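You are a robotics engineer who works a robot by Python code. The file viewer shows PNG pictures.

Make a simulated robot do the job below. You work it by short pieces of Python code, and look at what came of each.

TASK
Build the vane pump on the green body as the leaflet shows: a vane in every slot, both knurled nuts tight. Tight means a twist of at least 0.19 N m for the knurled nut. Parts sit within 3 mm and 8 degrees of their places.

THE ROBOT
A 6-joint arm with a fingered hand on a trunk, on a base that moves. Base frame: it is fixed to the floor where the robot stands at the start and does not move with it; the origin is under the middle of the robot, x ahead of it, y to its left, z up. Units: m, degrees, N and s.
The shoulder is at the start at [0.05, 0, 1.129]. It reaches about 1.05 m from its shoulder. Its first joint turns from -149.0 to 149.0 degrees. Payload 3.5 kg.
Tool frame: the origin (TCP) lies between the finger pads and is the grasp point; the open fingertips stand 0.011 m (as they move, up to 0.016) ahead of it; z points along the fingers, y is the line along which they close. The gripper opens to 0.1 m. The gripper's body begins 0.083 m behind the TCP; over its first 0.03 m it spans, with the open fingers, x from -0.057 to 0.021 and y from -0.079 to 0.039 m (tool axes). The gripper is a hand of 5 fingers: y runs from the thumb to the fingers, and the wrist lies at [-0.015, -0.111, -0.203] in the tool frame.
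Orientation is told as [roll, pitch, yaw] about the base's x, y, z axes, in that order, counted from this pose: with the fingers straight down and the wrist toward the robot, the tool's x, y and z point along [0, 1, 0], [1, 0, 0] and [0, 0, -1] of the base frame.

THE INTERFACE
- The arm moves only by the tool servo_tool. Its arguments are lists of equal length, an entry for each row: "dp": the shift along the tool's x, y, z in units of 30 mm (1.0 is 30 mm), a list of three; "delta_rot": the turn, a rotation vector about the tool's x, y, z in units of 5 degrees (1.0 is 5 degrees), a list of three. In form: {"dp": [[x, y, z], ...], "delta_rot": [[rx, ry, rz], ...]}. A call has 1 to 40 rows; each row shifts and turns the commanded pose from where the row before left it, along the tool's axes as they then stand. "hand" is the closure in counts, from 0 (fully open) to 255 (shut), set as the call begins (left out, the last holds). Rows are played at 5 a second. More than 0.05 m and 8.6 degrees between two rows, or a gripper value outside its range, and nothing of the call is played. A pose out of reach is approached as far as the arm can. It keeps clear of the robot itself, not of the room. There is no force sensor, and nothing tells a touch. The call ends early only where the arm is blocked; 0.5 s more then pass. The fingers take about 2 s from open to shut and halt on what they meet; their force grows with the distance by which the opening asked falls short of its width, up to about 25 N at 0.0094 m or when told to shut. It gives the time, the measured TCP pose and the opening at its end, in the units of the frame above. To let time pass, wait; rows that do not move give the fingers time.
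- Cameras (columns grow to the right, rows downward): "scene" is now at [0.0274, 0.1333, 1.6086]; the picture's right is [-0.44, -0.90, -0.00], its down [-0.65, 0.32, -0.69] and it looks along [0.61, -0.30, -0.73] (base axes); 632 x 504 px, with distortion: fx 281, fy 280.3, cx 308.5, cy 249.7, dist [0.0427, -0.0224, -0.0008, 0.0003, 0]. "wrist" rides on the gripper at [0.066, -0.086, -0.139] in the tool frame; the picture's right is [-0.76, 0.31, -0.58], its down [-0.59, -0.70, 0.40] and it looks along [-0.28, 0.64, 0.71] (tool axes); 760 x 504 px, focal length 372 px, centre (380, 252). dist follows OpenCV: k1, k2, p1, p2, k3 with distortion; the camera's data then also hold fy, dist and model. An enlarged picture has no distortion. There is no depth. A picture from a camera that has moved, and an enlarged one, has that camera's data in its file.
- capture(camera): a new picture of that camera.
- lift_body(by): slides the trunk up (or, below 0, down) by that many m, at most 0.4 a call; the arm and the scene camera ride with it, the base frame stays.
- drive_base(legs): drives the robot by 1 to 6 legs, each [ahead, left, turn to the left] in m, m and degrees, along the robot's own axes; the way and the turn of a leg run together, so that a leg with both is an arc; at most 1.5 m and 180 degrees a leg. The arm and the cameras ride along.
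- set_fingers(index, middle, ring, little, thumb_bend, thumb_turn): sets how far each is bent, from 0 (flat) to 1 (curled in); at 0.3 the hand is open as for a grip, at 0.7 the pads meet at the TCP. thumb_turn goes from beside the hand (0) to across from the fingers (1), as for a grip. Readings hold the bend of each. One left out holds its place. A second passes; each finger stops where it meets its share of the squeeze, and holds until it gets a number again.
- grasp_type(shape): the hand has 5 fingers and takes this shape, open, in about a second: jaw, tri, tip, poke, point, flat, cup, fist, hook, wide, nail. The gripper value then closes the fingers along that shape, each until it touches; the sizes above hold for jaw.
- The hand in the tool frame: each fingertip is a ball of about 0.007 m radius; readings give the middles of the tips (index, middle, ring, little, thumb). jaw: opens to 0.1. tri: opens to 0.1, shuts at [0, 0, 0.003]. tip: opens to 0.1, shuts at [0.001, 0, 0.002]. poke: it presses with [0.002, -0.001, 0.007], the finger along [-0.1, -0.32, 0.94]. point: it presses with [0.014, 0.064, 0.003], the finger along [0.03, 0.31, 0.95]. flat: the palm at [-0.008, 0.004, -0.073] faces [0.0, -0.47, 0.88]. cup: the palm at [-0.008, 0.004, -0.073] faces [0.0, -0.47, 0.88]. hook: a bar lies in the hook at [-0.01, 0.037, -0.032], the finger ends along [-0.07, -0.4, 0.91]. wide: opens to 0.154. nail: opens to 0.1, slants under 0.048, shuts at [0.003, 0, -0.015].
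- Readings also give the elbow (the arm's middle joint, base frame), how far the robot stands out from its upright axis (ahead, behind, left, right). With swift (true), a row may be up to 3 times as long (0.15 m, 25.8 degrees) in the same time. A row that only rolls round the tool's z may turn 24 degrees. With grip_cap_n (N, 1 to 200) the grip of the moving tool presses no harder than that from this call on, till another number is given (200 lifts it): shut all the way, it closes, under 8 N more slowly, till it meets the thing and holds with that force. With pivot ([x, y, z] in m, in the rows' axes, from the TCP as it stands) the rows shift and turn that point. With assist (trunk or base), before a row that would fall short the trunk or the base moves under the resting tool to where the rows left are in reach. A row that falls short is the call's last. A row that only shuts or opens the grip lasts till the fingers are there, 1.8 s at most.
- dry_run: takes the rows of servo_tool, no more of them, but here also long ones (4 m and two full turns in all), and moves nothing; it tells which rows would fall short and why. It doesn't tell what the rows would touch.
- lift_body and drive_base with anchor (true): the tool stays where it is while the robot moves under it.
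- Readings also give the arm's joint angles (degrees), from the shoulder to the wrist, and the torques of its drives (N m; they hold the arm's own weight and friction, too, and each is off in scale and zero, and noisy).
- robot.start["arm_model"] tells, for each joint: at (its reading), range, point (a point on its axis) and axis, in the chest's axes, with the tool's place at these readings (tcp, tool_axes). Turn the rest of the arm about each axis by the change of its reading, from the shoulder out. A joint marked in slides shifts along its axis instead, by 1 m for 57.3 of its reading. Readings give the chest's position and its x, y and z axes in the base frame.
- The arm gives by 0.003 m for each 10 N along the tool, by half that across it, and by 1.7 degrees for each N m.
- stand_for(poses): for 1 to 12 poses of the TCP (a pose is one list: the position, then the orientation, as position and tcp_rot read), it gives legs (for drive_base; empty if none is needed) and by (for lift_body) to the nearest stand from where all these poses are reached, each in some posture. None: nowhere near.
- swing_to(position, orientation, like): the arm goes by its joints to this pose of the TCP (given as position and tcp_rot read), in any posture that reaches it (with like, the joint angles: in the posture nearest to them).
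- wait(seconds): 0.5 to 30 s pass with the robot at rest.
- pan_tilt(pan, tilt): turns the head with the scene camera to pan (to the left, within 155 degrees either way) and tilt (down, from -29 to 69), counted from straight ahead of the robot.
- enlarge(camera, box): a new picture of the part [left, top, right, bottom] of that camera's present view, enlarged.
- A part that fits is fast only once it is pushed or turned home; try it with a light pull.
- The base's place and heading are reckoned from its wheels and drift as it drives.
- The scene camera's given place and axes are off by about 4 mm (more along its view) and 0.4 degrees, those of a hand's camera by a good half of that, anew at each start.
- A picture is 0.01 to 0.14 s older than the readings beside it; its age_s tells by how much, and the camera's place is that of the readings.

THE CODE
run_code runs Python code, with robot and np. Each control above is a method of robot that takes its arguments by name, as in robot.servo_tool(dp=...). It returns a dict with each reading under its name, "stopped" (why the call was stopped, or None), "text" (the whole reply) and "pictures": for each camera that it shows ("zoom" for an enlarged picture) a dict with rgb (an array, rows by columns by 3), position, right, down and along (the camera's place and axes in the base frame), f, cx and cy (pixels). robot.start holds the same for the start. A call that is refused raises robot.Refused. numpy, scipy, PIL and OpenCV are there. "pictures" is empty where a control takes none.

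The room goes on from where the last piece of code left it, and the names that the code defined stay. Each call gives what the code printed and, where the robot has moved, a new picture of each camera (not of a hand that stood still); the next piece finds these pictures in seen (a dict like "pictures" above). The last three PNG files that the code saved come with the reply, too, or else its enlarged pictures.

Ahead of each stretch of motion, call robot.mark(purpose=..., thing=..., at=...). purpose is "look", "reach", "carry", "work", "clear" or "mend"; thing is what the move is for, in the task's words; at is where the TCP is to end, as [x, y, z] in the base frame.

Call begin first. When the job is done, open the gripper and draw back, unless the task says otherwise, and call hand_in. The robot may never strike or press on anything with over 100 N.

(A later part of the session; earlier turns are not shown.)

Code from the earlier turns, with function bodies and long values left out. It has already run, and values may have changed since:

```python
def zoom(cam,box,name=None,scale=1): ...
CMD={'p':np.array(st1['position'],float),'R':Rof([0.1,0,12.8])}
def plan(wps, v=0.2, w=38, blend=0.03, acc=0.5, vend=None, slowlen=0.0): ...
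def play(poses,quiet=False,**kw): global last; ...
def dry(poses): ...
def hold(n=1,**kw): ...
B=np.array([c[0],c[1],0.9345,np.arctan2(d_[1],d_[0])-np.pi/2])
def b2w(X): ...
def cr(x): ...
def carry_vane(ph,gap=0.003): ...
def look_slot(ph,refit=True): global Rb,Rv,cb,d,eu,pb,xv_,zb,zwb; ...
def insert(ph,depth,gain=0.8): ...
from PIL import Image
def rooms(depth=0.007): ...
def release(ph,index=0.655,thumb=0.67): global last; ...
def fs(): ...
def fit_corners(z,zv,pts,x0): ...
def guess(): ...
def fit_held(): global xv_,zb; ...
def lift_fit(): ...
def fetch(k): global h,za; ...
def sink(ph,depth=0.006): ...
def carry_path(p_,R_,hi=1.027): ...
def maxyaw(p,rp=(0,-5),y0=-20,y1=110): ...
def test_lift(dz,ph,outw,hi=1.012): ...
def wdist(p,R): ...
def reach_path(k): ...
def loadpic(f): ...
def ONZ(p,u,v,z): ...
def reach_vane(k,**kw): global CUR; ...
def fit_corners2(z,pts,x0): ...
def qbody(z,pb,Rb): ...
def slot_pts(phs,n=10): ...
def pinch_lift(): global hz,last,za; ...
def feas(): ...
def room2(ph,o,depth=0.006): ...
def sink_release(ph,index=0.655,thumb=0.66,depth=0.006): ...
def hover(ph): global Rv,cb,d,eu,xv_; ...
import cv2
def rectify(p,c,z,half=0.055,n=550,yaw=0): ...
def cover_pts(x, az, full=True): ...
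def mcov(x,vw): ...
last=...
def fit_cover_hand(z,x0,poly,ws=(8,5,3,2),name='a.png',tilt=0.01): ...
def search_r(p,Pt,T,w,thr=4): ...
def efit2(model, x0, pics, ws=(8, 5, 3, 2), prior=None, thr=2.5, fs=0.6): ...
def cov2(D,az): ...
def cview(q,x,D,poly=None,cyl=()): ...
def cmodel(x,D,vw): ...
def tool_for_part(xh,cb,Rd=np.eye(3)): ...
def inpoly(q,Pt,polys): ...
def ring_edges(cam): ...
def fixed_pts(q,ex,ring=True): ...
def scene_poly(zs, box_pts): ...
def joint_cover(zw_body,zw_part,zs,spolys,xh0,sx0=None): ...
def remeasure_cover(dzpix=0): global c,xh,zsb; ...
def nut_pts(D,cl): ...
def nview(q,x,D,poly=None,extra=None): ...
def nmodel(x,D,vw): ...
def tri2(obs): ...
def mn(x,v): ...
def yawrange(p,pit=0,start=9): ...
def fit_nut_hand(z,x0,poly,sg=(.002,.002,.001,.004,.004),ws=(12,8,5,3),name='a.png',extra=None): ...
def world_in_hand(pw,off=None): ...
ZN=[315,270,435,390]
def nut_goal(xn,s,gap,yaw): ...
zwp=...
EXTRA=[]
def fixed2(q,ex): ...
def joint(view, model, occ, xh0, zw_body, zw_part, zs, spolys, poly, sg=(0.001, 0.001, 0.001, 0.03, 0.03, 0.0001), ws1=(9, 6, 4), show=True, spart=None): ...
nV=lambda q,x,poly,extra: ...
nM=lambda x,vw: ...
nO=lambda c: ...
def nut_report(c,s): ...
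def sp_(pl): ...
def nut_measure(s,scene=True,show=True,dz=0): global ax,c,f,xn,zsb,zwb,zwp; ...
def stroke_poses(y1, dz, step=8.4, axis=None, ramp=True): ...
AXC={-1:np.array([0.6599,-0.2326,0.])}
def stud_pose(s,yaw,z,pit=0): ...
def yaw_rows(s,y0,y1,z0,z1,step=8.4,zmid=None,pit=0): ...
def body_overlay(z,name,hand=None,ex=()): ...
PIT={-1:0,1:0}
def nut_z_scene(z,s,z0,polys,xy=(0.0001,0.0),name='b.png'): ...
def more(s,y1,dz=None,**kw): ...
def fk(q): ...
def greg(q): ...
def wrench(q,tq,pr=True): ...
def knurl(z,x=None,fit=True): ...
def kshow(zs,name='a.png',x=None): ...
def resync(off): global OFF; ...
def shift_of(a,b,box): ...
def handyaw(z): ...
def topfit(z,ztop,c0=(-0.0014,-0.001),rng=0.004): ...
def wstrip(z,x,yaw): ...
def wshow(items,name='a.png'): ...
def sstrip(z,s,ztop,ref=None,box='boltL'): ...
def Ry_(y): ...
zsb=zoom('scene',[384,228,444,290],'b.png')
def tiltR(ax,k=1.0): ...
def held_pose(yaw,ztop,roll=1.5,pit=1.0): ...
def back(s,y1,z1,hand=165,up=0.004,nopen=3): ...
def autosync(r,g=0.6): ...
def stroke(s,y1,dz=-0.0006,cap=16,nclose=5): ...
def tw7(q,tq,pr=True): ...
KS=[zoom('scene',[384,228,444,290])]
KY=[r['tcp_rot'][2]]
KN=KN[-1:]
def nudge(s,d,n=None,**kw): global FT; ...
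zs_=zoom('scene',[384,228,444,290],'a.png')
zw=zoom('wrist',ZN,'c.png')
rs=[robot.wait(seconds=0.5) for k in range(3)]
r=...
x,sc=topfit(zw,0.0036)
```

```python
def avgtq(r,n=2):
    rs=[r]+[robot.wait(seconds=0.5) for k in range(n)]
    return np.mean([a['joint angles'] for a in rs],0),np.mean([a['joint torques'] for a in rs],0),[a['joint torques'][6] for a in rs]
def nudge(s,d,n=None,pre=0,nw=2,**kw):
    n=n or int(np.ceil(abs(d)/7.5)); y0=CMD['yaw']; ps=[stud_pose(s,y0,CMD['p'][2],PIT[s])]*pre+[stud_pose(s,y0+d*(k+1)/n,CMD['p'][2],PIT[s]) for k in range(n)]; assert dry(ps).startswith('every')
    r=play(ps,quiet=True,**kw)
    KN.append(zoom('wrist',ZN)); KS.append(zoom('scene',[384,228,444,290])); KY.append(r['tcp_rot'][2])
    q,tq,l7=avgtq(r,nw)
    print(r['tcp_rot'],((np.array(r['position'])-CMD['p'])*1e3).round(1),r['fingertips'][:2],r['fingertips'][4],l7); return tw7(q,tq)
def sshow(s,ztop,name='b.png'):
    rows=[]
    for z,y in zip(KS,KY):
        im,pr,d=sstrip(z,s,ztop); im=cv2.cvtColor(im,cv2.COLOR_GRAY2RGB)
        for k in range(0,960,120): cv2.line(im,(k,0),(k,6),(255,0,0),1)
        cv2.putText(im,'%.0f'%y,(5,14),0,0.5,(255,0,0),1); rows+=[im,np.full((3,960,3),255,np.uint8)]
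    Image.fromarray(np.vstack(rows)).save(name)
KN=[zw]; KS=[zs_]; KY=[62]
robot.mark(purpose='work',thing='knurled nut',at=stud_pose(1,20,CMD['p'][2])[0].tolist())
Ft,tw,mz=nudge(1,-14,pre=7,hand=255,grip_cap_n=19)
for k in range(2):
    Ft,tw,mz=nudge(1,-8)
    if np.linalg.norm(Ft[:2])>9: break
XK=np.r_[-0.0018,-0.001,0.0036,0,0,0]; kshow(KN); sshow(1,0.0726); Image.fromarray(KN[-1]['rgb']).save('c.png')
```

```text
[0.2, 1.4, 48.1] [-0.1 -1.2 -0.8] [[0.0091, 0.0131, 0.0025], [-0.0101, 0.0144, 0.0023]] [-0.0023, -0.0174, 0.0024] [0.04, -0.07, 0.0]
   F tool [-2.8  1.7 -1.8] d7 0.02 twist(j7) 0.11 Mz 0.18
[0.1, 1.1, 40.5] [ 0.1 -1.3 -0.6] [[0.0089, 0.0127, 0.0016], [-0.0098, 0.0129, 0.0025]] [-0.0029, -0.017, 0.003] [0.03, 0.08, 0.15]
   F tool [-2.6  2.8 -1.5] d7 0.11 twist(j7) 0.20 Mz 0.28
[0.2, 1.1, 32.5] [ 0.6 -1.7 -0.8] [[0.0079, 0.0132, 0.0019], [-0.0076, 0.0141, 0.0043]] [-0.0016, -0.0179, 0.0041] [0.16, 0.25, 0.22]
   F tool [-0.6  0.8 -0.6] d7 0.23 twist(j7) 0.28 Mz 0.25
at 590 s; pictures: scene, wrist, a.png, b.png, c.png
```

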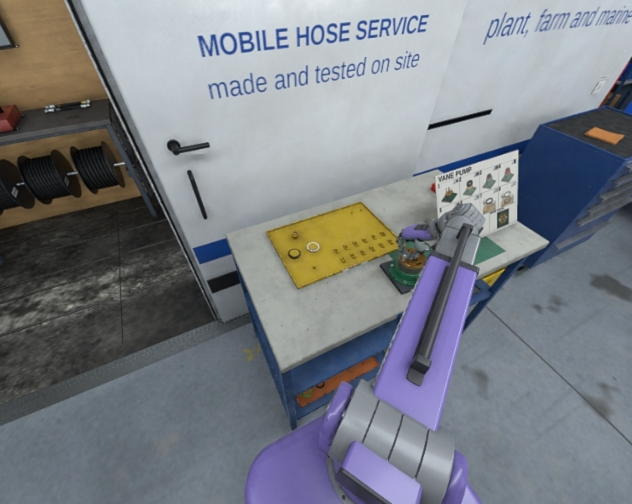

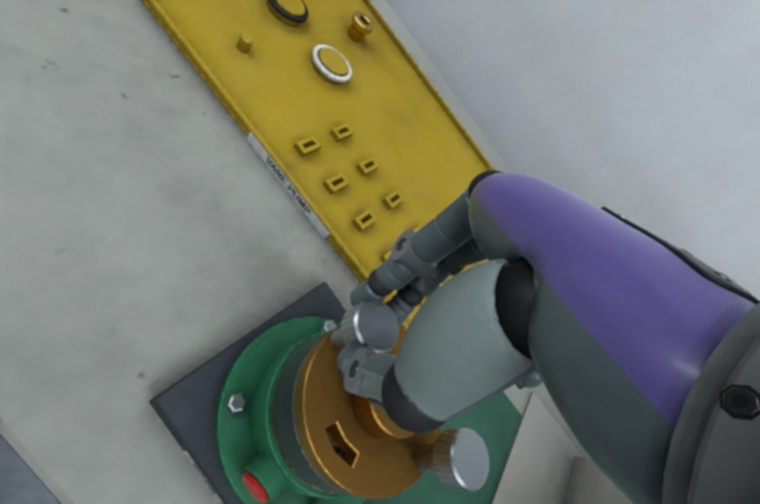

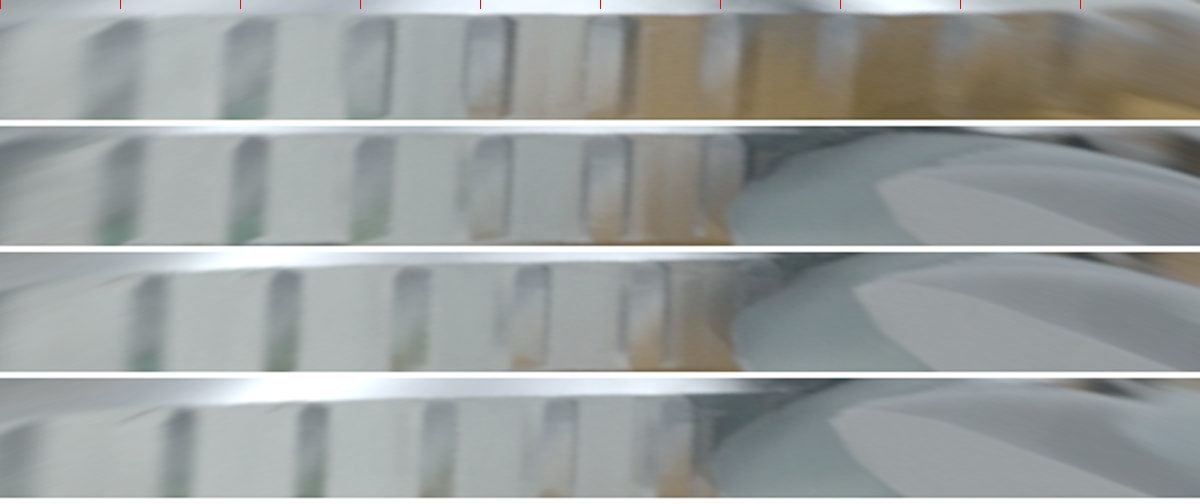

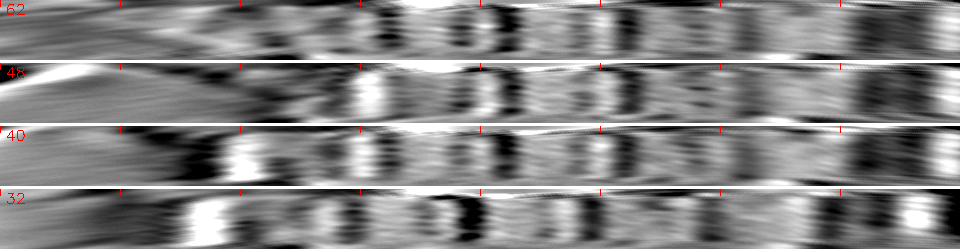

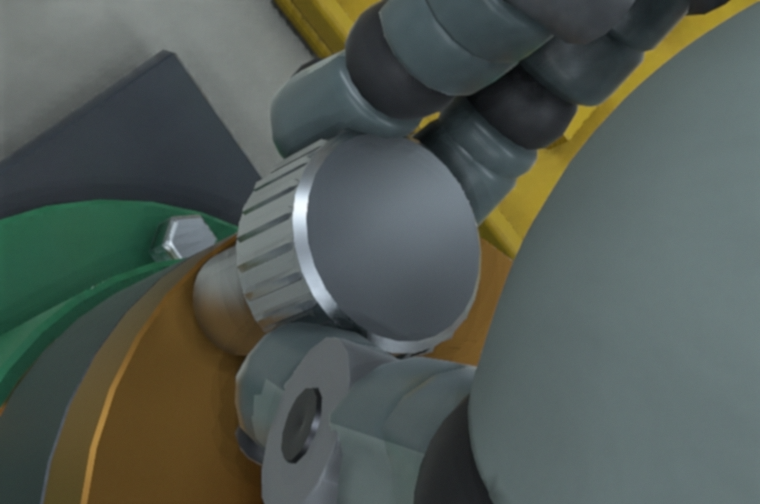

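```python
KN=KN[-1:]; KS=KS[-1:]; KY=KY[-1:]
for k in range(2):
    Ft,tw,mz=nudge(1,-7)
    if np.linalg.norm(Ft[:2])>7 or tw<0.15: break
kshow(KN); sshow(1,0.0726); Image.fromarray(KN[-1]['rgb']).save('c.png')
```

```text
[-0.1, 1.4, 25.5] [-0.1 -2.4 -1.1] [[0.0088, 0.0129, 0.0032], [-0.0081, 0.014, 0.0034]] [-0.0005, -0.017, 0.0031] [0.28, 0.27, 0.3]
   F tool [ 0.4  1.6 -0.6] d7 0.31 twist(j7) 0.31 Mz 0.34
[0.1, 1.4, 18.8] [-0.2 -1.9 -1.1] [[0.0088, 0.0129, 0.0032], [-0.0081, 0.014, 0.0034]] [-0.0008, -0.0174, 0.0031] [0.44, 0.42, 0.37]
   F tool [ 0.9  2.  -0.4] d7 0.43 twist(j7) 0.43 Mz 0.46
at 594 s; pictures: scene, wrist, a.png, b.png, c.png
```

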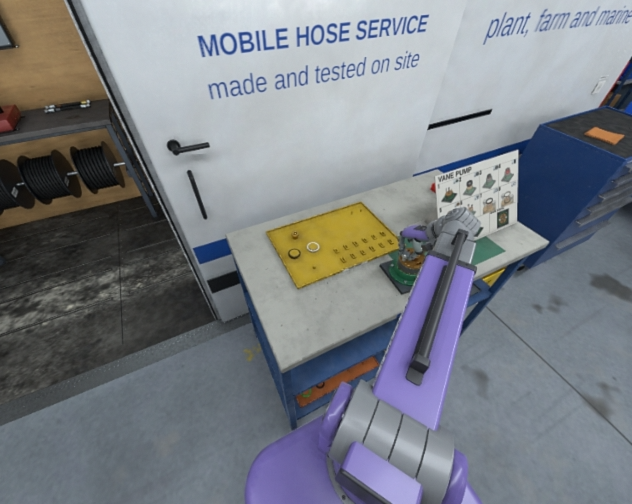

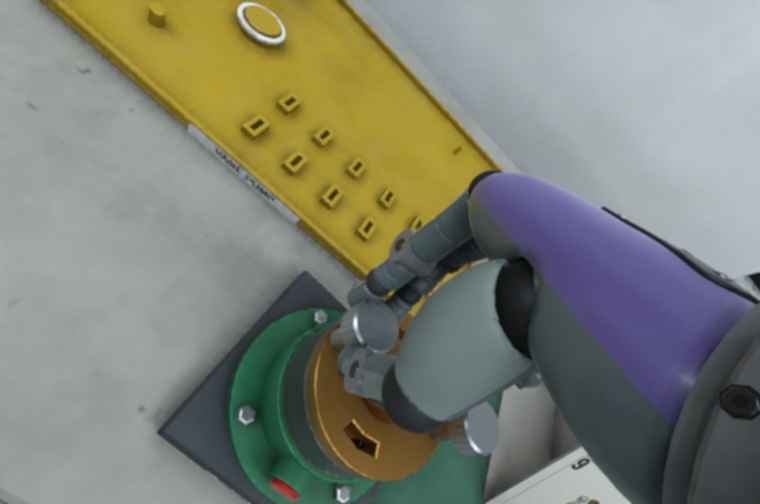

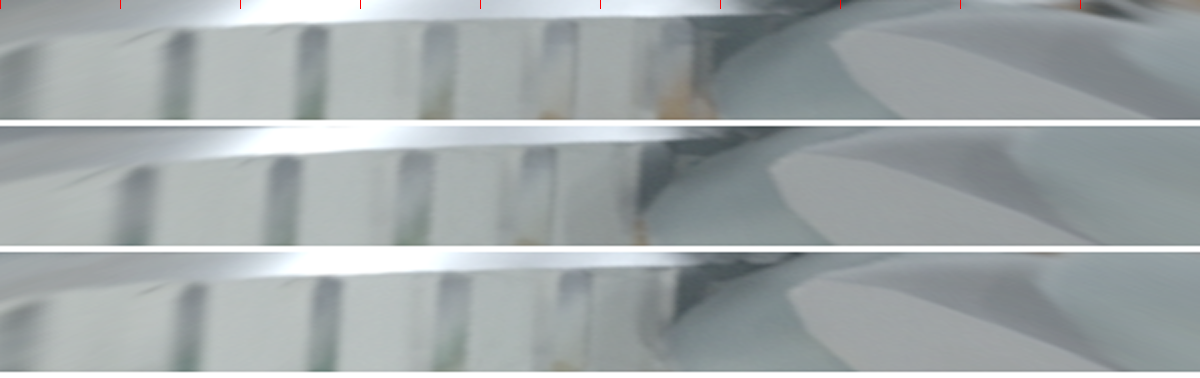

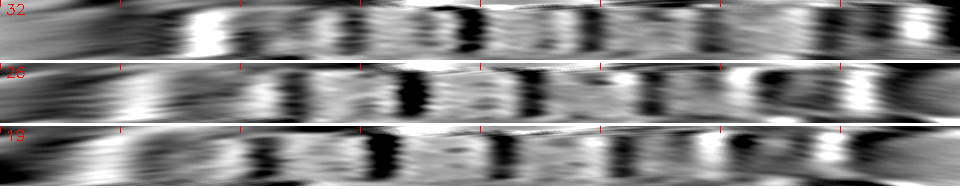

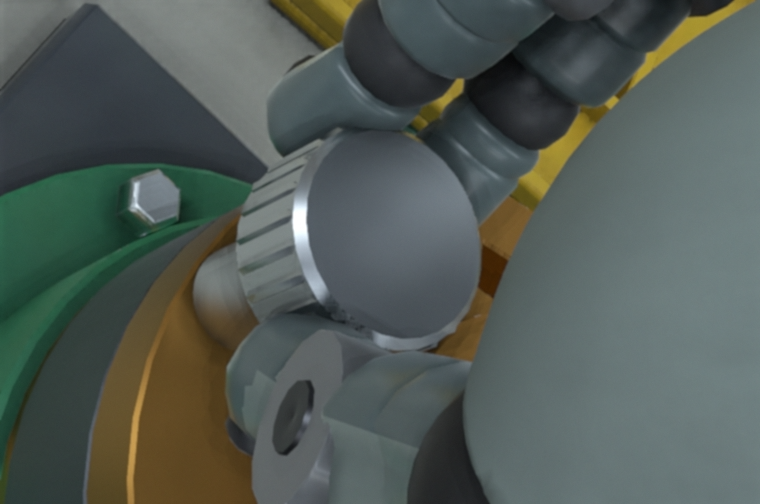

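```python
robot.mark(purpose='clear',thing='knurled nut',at=(CMD['p']+[0,0,0.02]).tolist())
r=hold(3,hand=155); autosync(r)
AXC[-1]=b2w(np.array([0,-.0375,0.]))*[1,1,0]
p,R=stud_pose(-1,50,B[2]+0.0726-0.0036)
ps=plan([(CMD['p']+[0,0,0.022],CMD['R']),(p+[0,0,0.022],38),(p,50)],v=0.09,w=35,blend=0.008)
t_=dry(ps); print(len(ps),t_.split('\n')[0]); assert t_.startswith('every')
robot.mark(purpose='reach',thing='knurled nut',at=p.tolist())
r=play(ps)
zs_=zoom('scene',[384,228,444,290],'a.png'); zw=zoom('wrist',ZN,'c.png'); x,sc=topfit(zw,0.0036); print(x[:3]*1e3)
```

```text
t=595.5 rows=3 pos=[0.6485, -0.1583, 1.0024] rot=[0.0, 1.4, 18.2] err_mm=[ 0.1 -0.7 -0.4] err_deg=[-0.06  0.19  0.2 ] w=0.0401 stop=None
   q=[56.3, 89.9, 0.0, 3.7, 32.2, -74.0, -66.5] tq=[-0.08, 20.5, 0.46, -0.52, 0.78, 0.48, -0.02] chestz=1.2095
8 every row is in reach
t=597.5 rows=8 pos=[0.6615, -0.2339, 1.002] rot=[0.1, 0.0, 49.8] err_mm=[ 1.9 -2.8 -0.8] err_deg=[ 0.06  0.08 -0.2 ] w=0.0403 stop=None
   q=[61.1, 89.6, 0.0, 10.6, 36.6, -94.7, -96.7] tq=[0.17, 23.9, 0.29, -1.15, 0.7, -0.21, -0.01] chestz=1.2095
[-0.9133  1.1395  3.6   ]
at 598 s; pictures: scene, wrist, a.png, c.png
```

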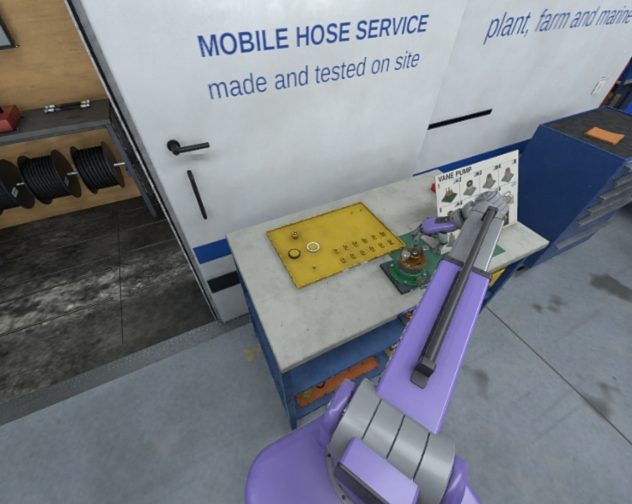

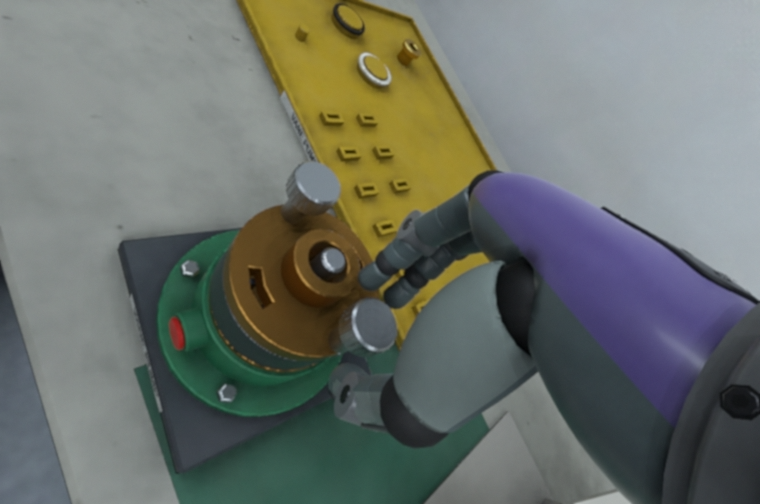

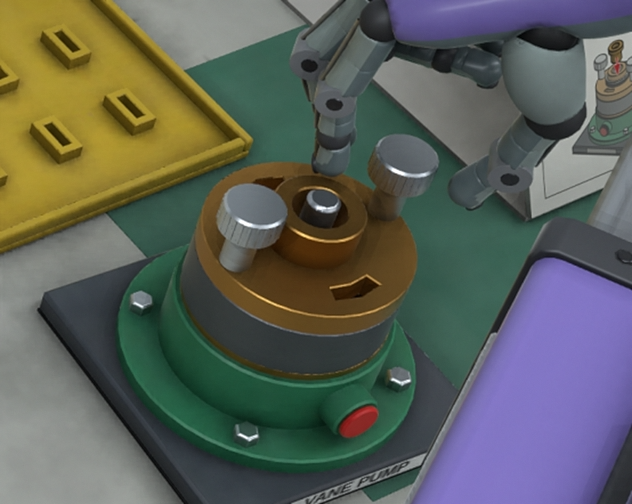

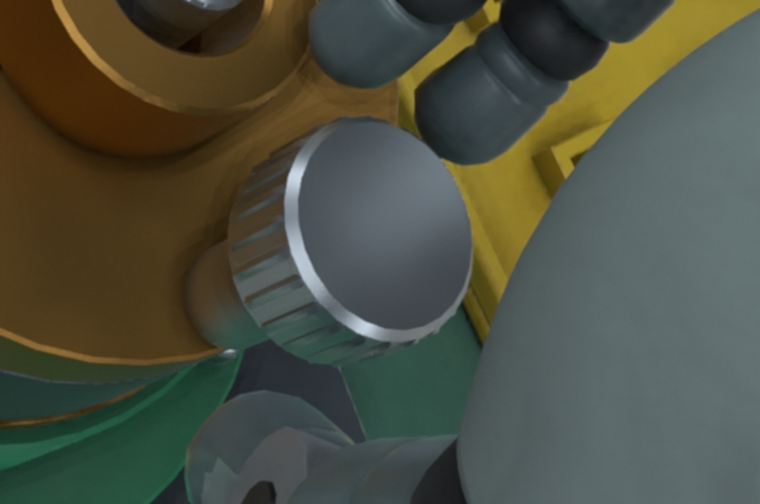

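```python
resync([0.0012,-0.0016,-0.0004]); NH_XY=np.array([-0.0016,-0.0008,0])
KN=[zw]; KS=[zs_]; KY=[50]
robot.mark(purpose='work',thing='knurled nut',at=stud_pose(-1,15,CMD['p'][2])[0].tolist())
Ft,tw,mz=nudge(-1,-21,pre=7,hand=255,grip_cap_n=19)
for k in range(2):
    if np.linalg.norm(Ft[:2])>8 or min(tw,mz)>0.3: break
    Ft,tw,mz=nudge(-1,-7)
kshow(KN); sshow(-1,0.0726); Image.fromarray(KN[-1]['rgb']).save('c.png')
```

```text
[0.2, 0.2, 29.2] [1.2 0.1 0.2] [[0.0086, 0.0105, 0.003], [-0.0094, 0.0125, 0.0038]] [-0.0021, -0.0181, 0.0012] [0.03, 0.01, 0.05]
   F tool [-1.6  0.4 -0.7] d7 0.05 twist(j7) 0.12 Mz 0.16
[0.2, 0.1, 22.4] [1.  0.8 0.3] [[0.0086, 0.0105, 0.003], [-0.01, 0.0127, 0.004]] [-0.0025, -0.018, 0.0019] [0.21, 0.15, 0.25]
   F tool [ 1.3 -0.6  0.2] d7 0.23 twist(j7) 0.20 Mz 0.20
[0.3, 0.2, 15.9] [1.2 0.7 0.3] [[0.0084, 0.0107, 0.0023], [-0.0102, 0.012, 0.0043]] [-0.0024, -0.0176, 0.0024] [0.23, 0.15, 0.13]
   F tool [ 0.7 -2.2  1. ] d7 0.19 twist(j7) 0.22 Mz 0.25
at 605 s; pictures: scene, wrist, a.png, b.png, c.png
```

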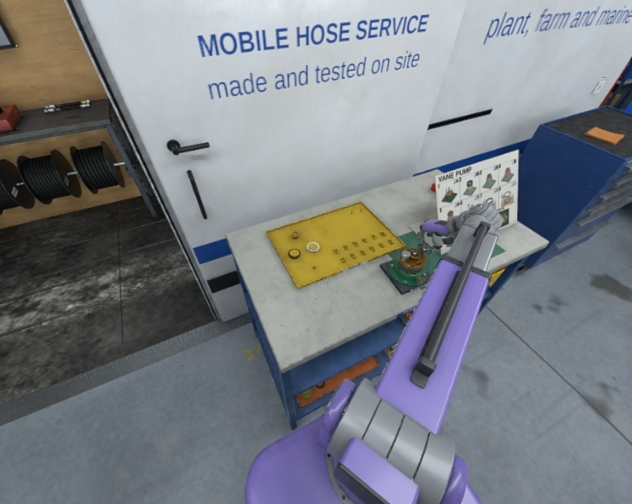

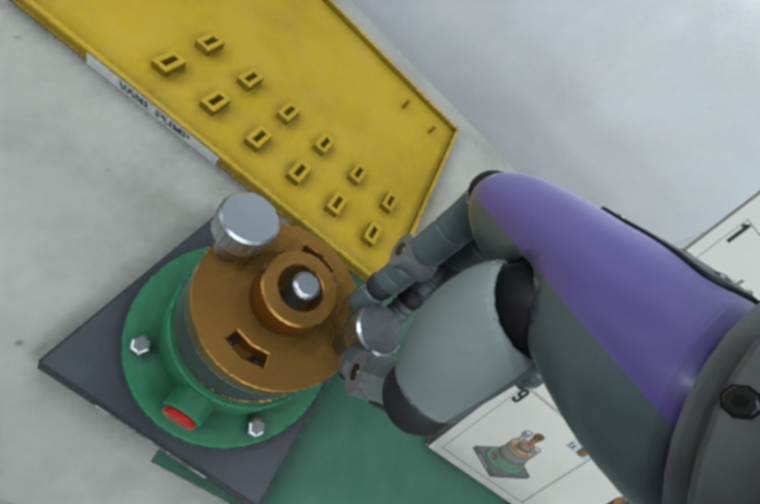

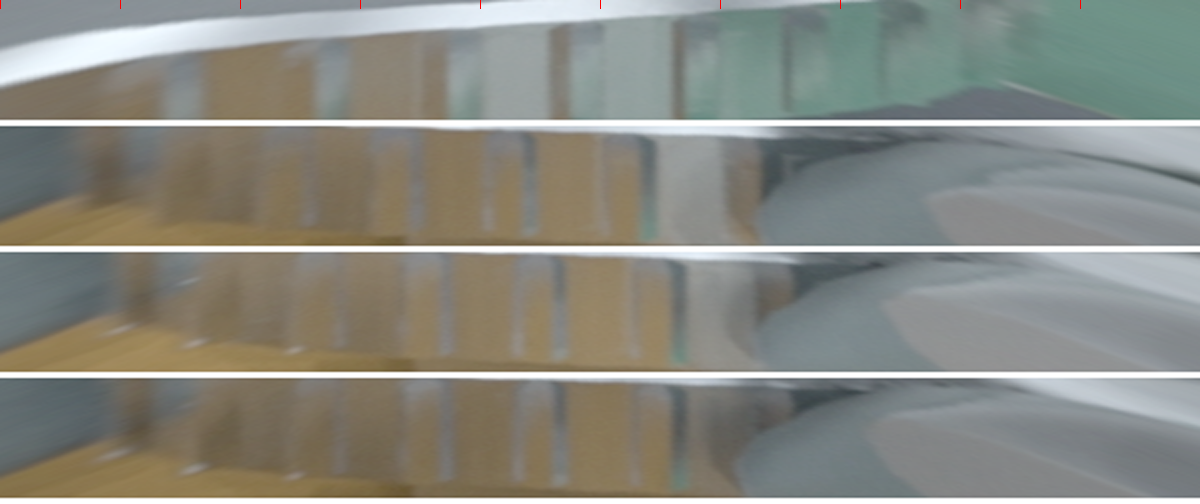

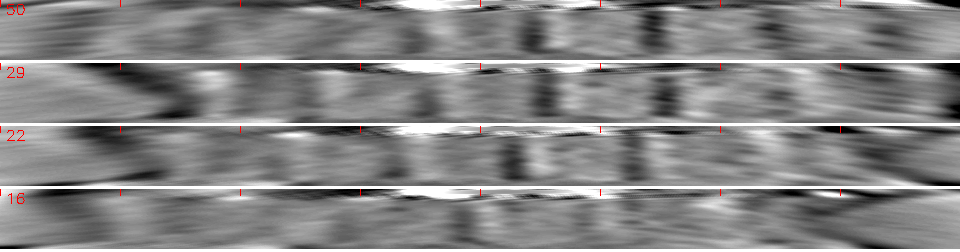

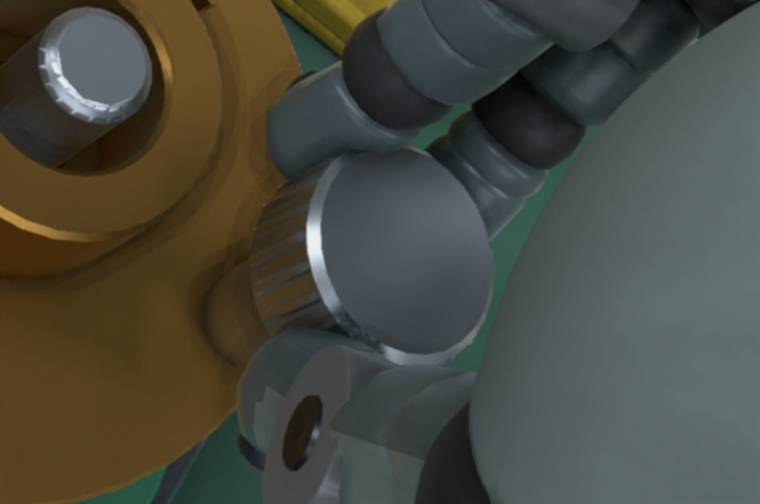

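```python
KN=KN[-1:]; KS=KS[-1:]; KY=KY[-1:]
for k in range(3):
    Ft,tw,mz=nudge(-1,-7)
    if np.linalg.norm(Ft[:2])>8 or (tw+mz)/2>0.36: break
kshow(KN); sshow(-1,0.0726); Image.fromarray(KN[-1]['rgb']).save('c.png')
```

```text
[0.2, 0.2, 8.4] [ 2.9  4.2 -1.1] [[0.0072, 0.0083, 0.0021], [-0.0098, 0.0115, 0.0026]] [0.0132, -0.0015, -0.0047] [-0.18, -0.46, -0.42]
   F tool [-6.  -7.3 -0.6] d7 -0.33 twist(j7) 0.00 Mz 0.08
at 606 s; pictures: scene, wrist, a.png, b.png, c.png
```

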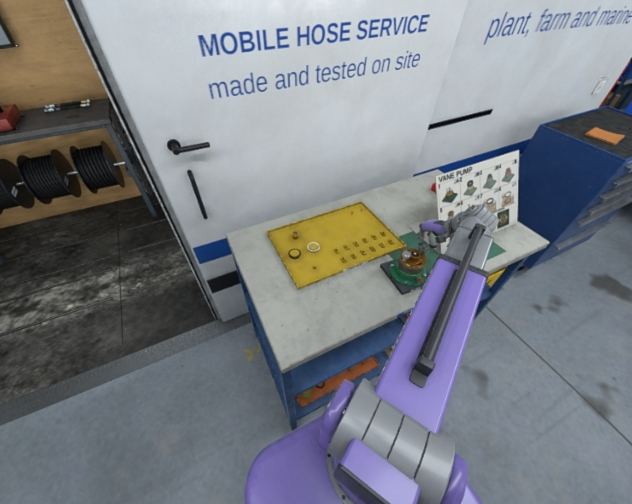

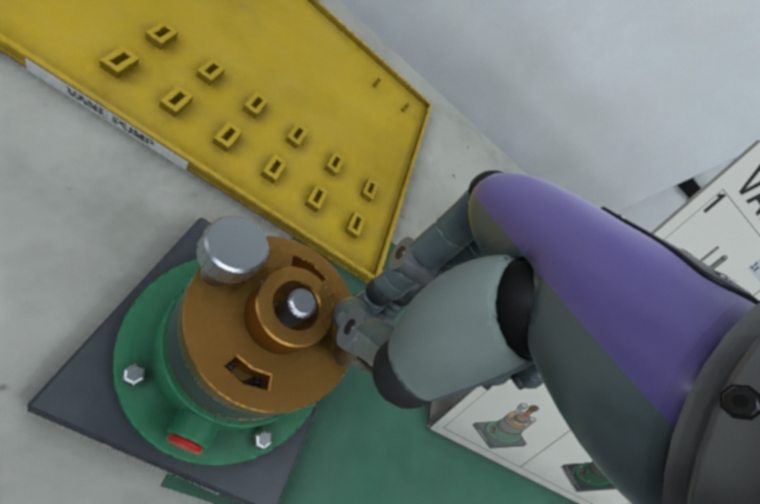

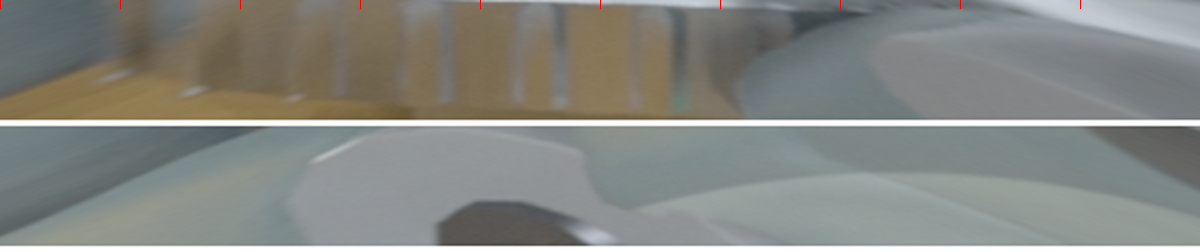

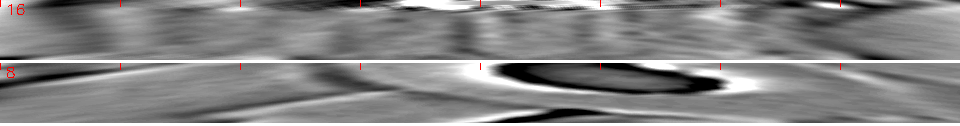

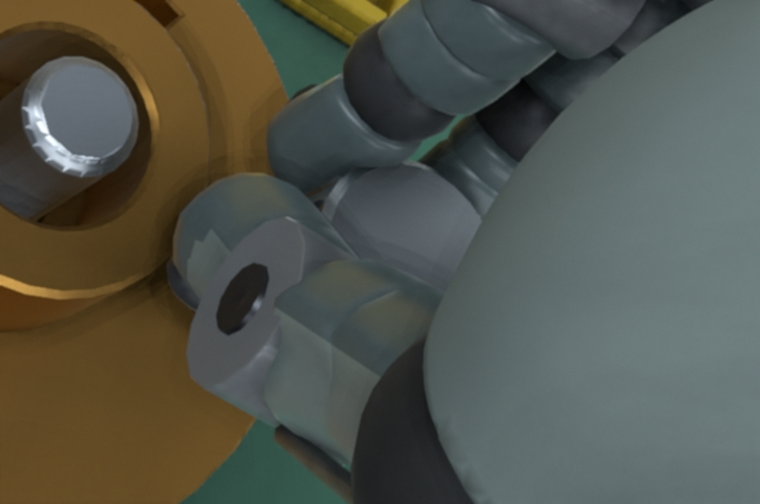

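```python
robot.mark(purpose='mend',thing='knurled nut',at=stud_pose(-1,52,CMD['p'][2])[0].tolist())
r=hold(4,hand=158); fs()
resync([0.0008,0.0012,0])
ps=yaw_rows(-1,CMD['yaw'],52,CMD['p'][2],B[2]+0.0726-0.0036); assert dry(ps).startswith('every')
r=play(ps)
zs_=zoom('scene',[384,228,444,290],'a.png'); zw=zoom('wrist',ZN,'c.png'); x,sc=topfit(zw,0.0036); print(x[:3]*1e3)
KS=[KS[0],zs_]; KY=[16,52]; sshow(-1,0.0726)
```

```text
t=607.9 rows=4 pos=[0.6603, -0.2318, 1.003] rot=[-0.1, 0.4, 8.3] err_mm=[-0.4 -0.2  0.6] err_deg=[-0.16  0.38  0.3 ] w=0.0382 stop=None
   q=[60.2, 89.7, 0.0, 5.9, 31.6, -70.1, -61.5] tq=[0.3, 21.94, 0.19, -0.52, 0.7, 0.56, -0.06] chestz=1.211
607.9 w 0.0382 [0.55, 0.54, 0.94, 0.96, 0.55, 1.0] [0.0091, 0.026, 0.0048] [-0.0002, -0.0265, 0.0034]
t=610.2 rows=8 pos=[0.6587, -0.2326, 1.0043] rot=[0.0, -0.2, 52.1] err_mm=[-0.8 -1.7  1.5] err_deg=[ 0.16 -0.12  0.1 ] w=0.0382 stop=None
   q=[61.0, 89.7, 0.0, 10.6, 36.7, -96.0, -98.4] tq=[-0.12, 24.02, 0.24, -1.25, 0.84, 0.01, -0.04] chestz=1.211
[-2.6006 -1.8849  3.6   ]
at 610 s; pictures: scene, wrist, a.png, c.png, b.png
```

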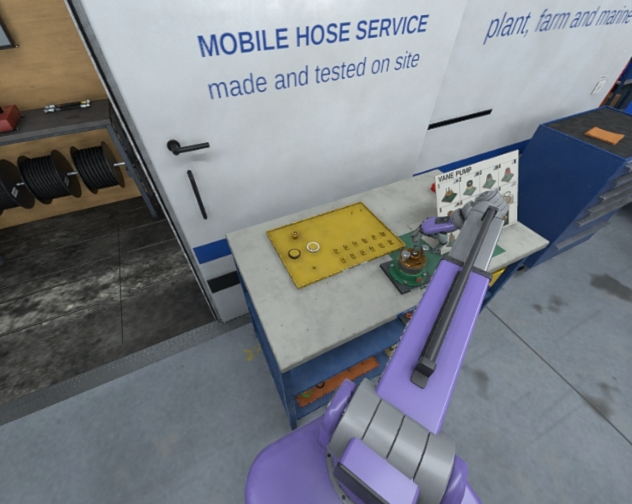

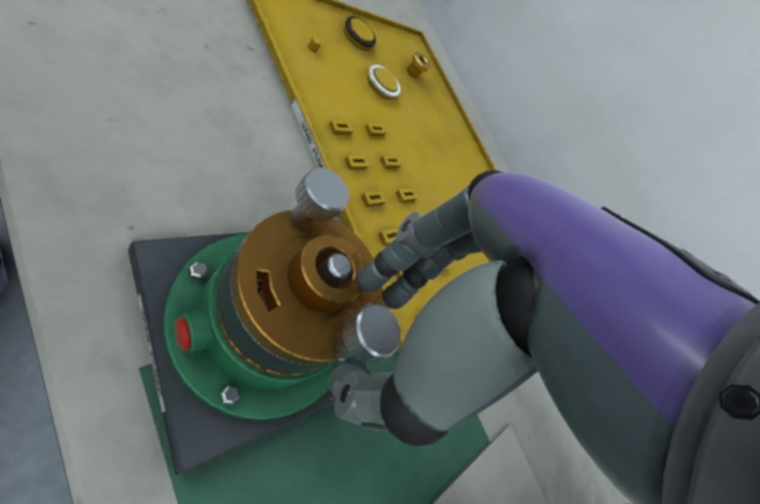

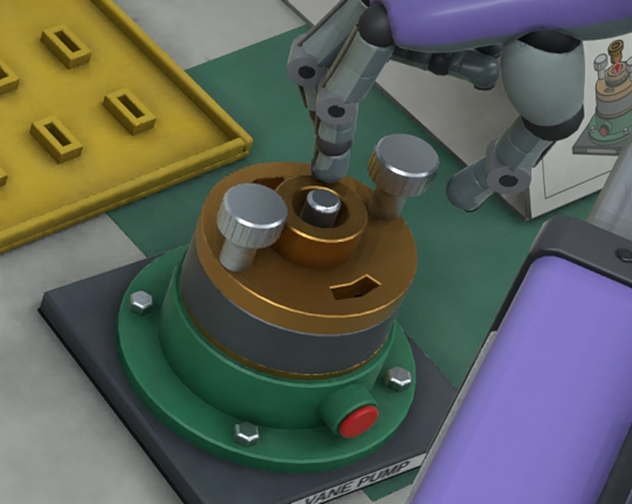

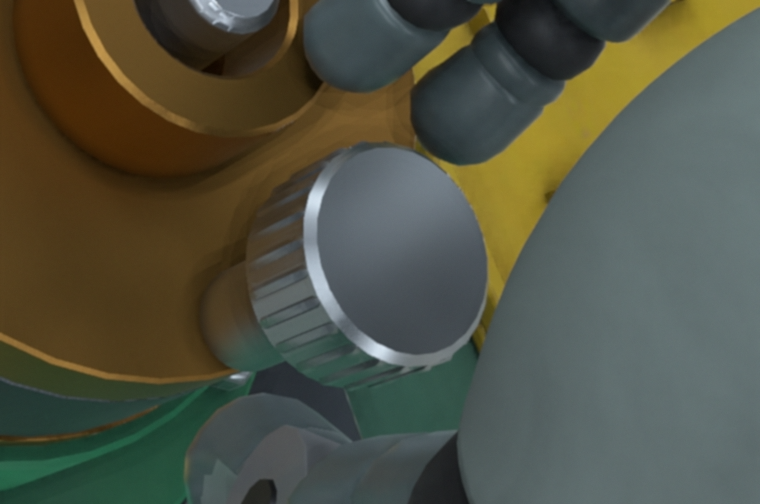

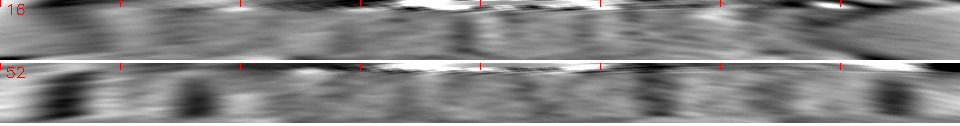

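```python
EXTRA[:]=[(0,.0375,.0128,.0595,.073),(0,.0375,.0068,.038,.06)]
sp=[np.array([(280,0),(632,0),(632,504),(370,504),(480,330),(540,215),(442,212),(442,125),(365,120),(362,185),(305,185),(280,110)])]
WB=[100,160,420,470]; xn=np.r_[-0.002,-0.0022,0.003,0,0,0]
nut_measure(-1)
```

```text
n [209, 24, 223, 78] med 0.22 hand off [-0.64  1.41  0.95] in hand [-1.97 -2.04  2.94] [0.11 0.82 0.  ]
nut top [ 0.17  0.32 72.89] foot [-0.16  0.09 37.78] axis lean deg [0.53 0.38]
at 610 s; pictures: a.png, b.png
```

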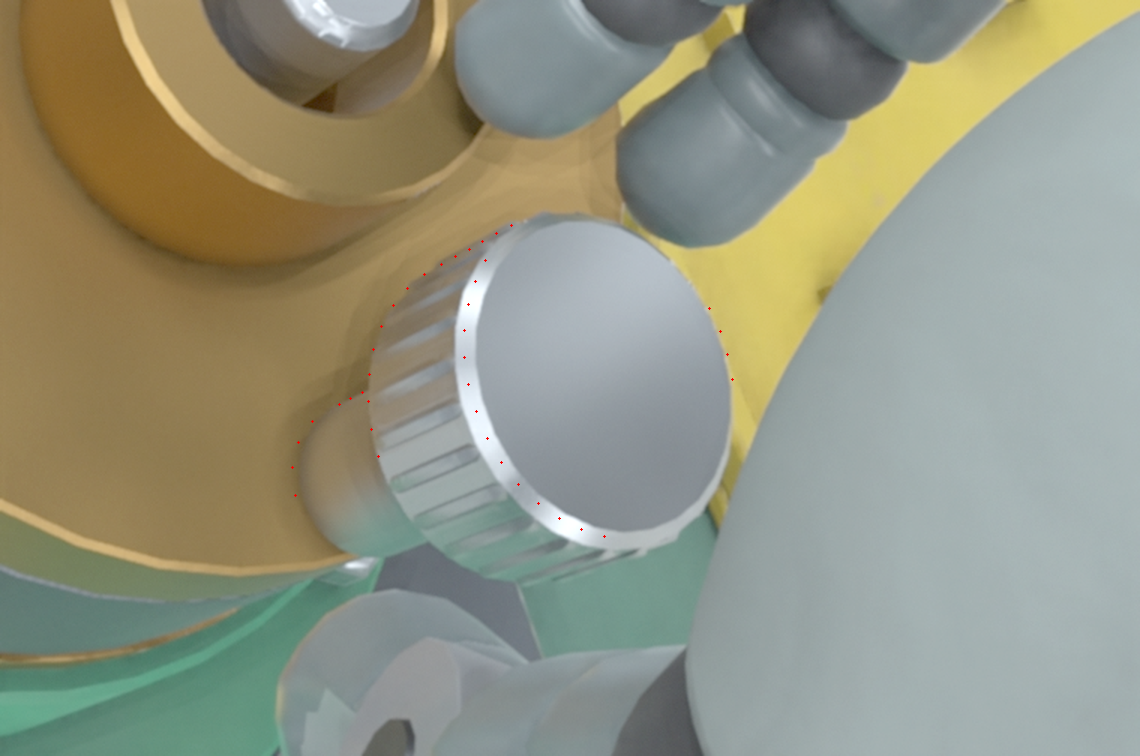

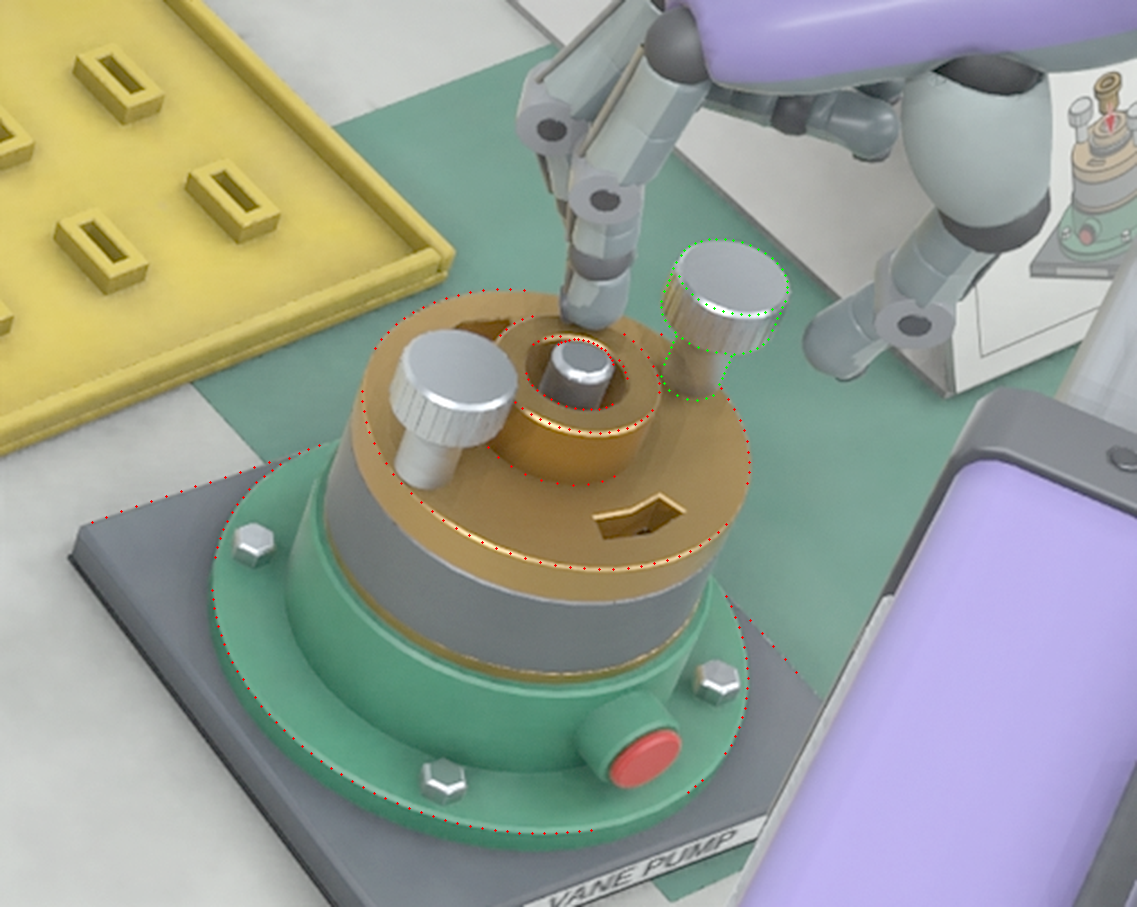

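```python
resync([-0.0006,0.0012,0.0009]); NH_XY=np.array([-0.0016,-0.0005,0])
p,R=stud_pose(-1,52,B[2]+0.0727-0.004)
KN=[zwp]; KS=[zsb]; KY=[52]
robot.mark(purpose='work',thing='knurled nut',at=stud_pose(-1,15,p[2])[0].tolist())
r=play([(p,R)]*2,quiet=True)
Ft,tw,mz=nudge(-1,-14,pre=7,nw=1,hand=255,grip_cap_n=19); print('   nut in hand',topfit(KN[-1],0.004)[0][:2]*1e3)
Ft,tw,mz=nudge(-1,-8,nw=1); print('   nut in hand',topfit(KN[-1],0.004)[0][:2]*1e3)
XK=np.r_[-0.0018,-0.0006,0.004,0,0,0]; kshow(KN); sshow(-1,0.0726); Image.fromarray(KN[-1]['rgb']).save('c.png')
```

```text
[0.2, 0.0, 38.3] [-1.4 -2.8  0.5] [[0.0094, 0.0094, 0.0028], [-0.0101, 0.0111, 0.0025]] [-0.0023, -0.0128, 0.0021] [-0.03, 0.0]
   F tool [-3.6  2.2 -0.7] d7 0.01 twist(j7) 0.15 Mz 0.28
   nut in hand [ 0.5027 -0.9743]
[0.2, 0.4, 30.6] [-1.4 -2.1  0.4] [[0.0097, 0.0082, 0.0026], [-0.0114, 0.0099, 0.0029]] [-0.0045, -0.0128, 0.0022] [0.07, 0.02]
   F tool [-3.5  2.3 -0.8] d7 0.07 twist(j7) 0.22 Mz 0.33
   nut in hand [ 0.1601 -1.3839]
at 616 s; pictures: scene, wrist, a.png, b.png, c.png
```

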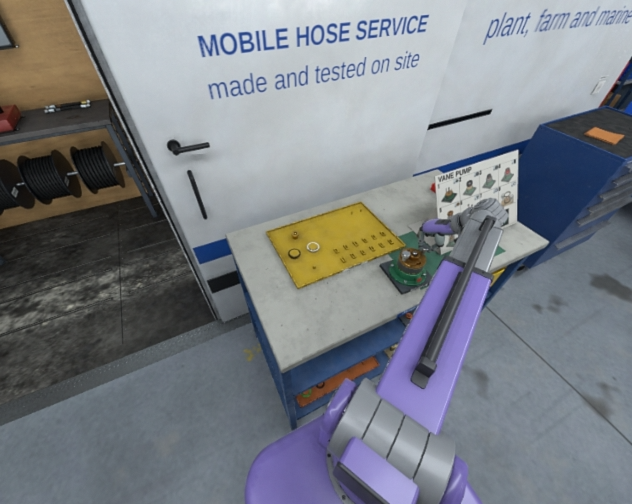

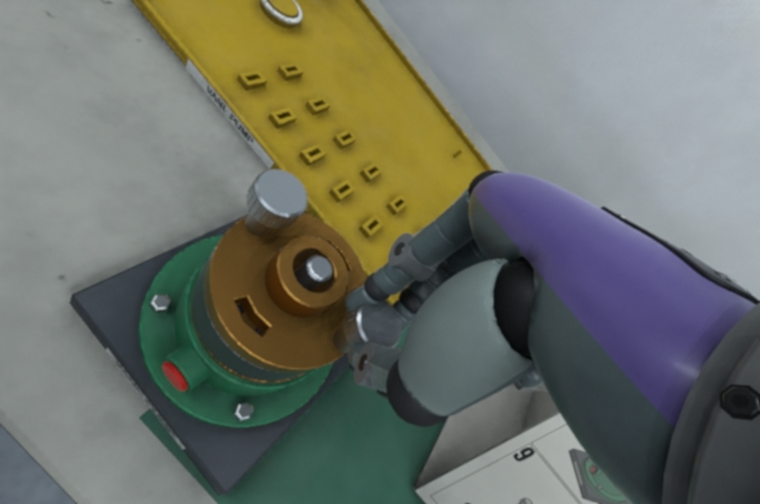

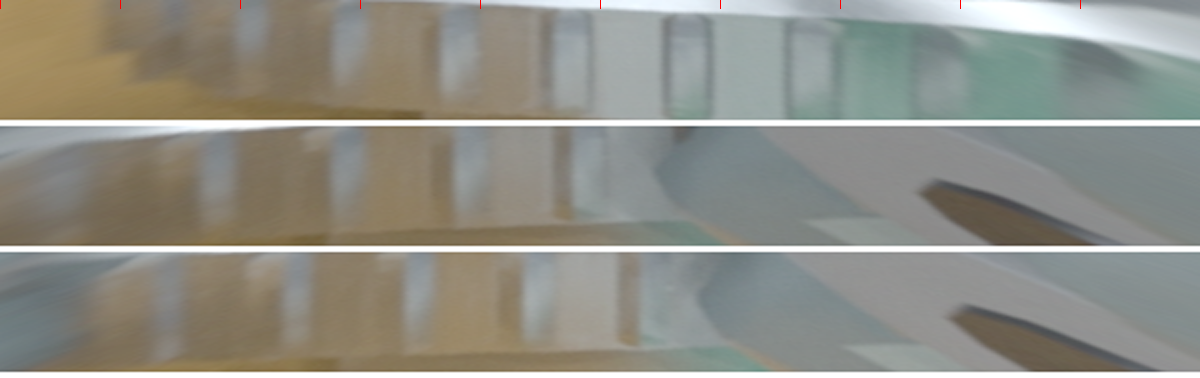

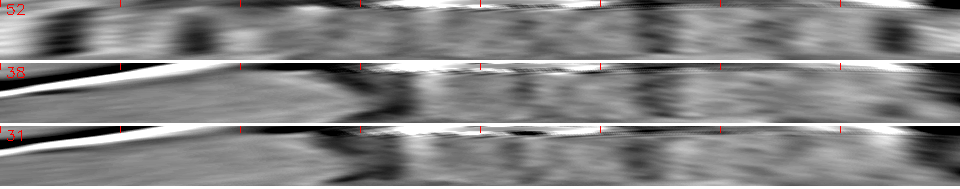

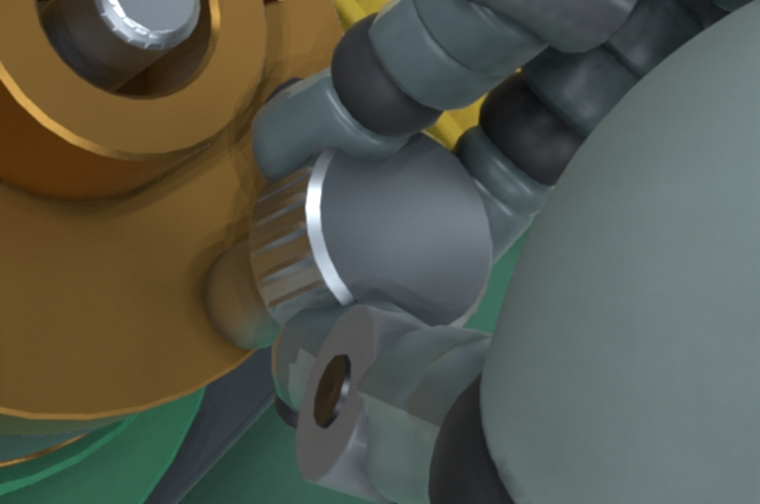

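```python
KN=KN[-1:]; KS=KS[-1:]; KY=KY[-1:]
for k in range(2):
    Ft,tw,mz=nudge(-1,-7,nw=1); print('   nut in hand',topfit(KN[-1],0.004)[0][:2]*1e3)
    if np.linalg.norm(Ft[:2])>8 or (tw+mz)/2>0.37 or (tw+mz)/2<0.15: break
kshow(KN); sshow(-1,0.0726); Image.fromarray(KN[-1]['rgb']).save('c.png')
```

```text
[0.1, -0.1, 23.6] [-2.  -0.9 -0.9] [[0.0078, 0.0102, 0.0017], [-0.0114, 0.0099, 0.0029]] [-0.0041, -0.0121, 0.0021] [0.1, 0.16]
   F tool [-3.   2.2 -0.6] d7 0.15 twist(j7) 0.30 Mz 0.48
   nut in hand [ 0.0984 -1.5399]
at 617 s; pictures: scene, wrist, a.png, b.png, c.png
```

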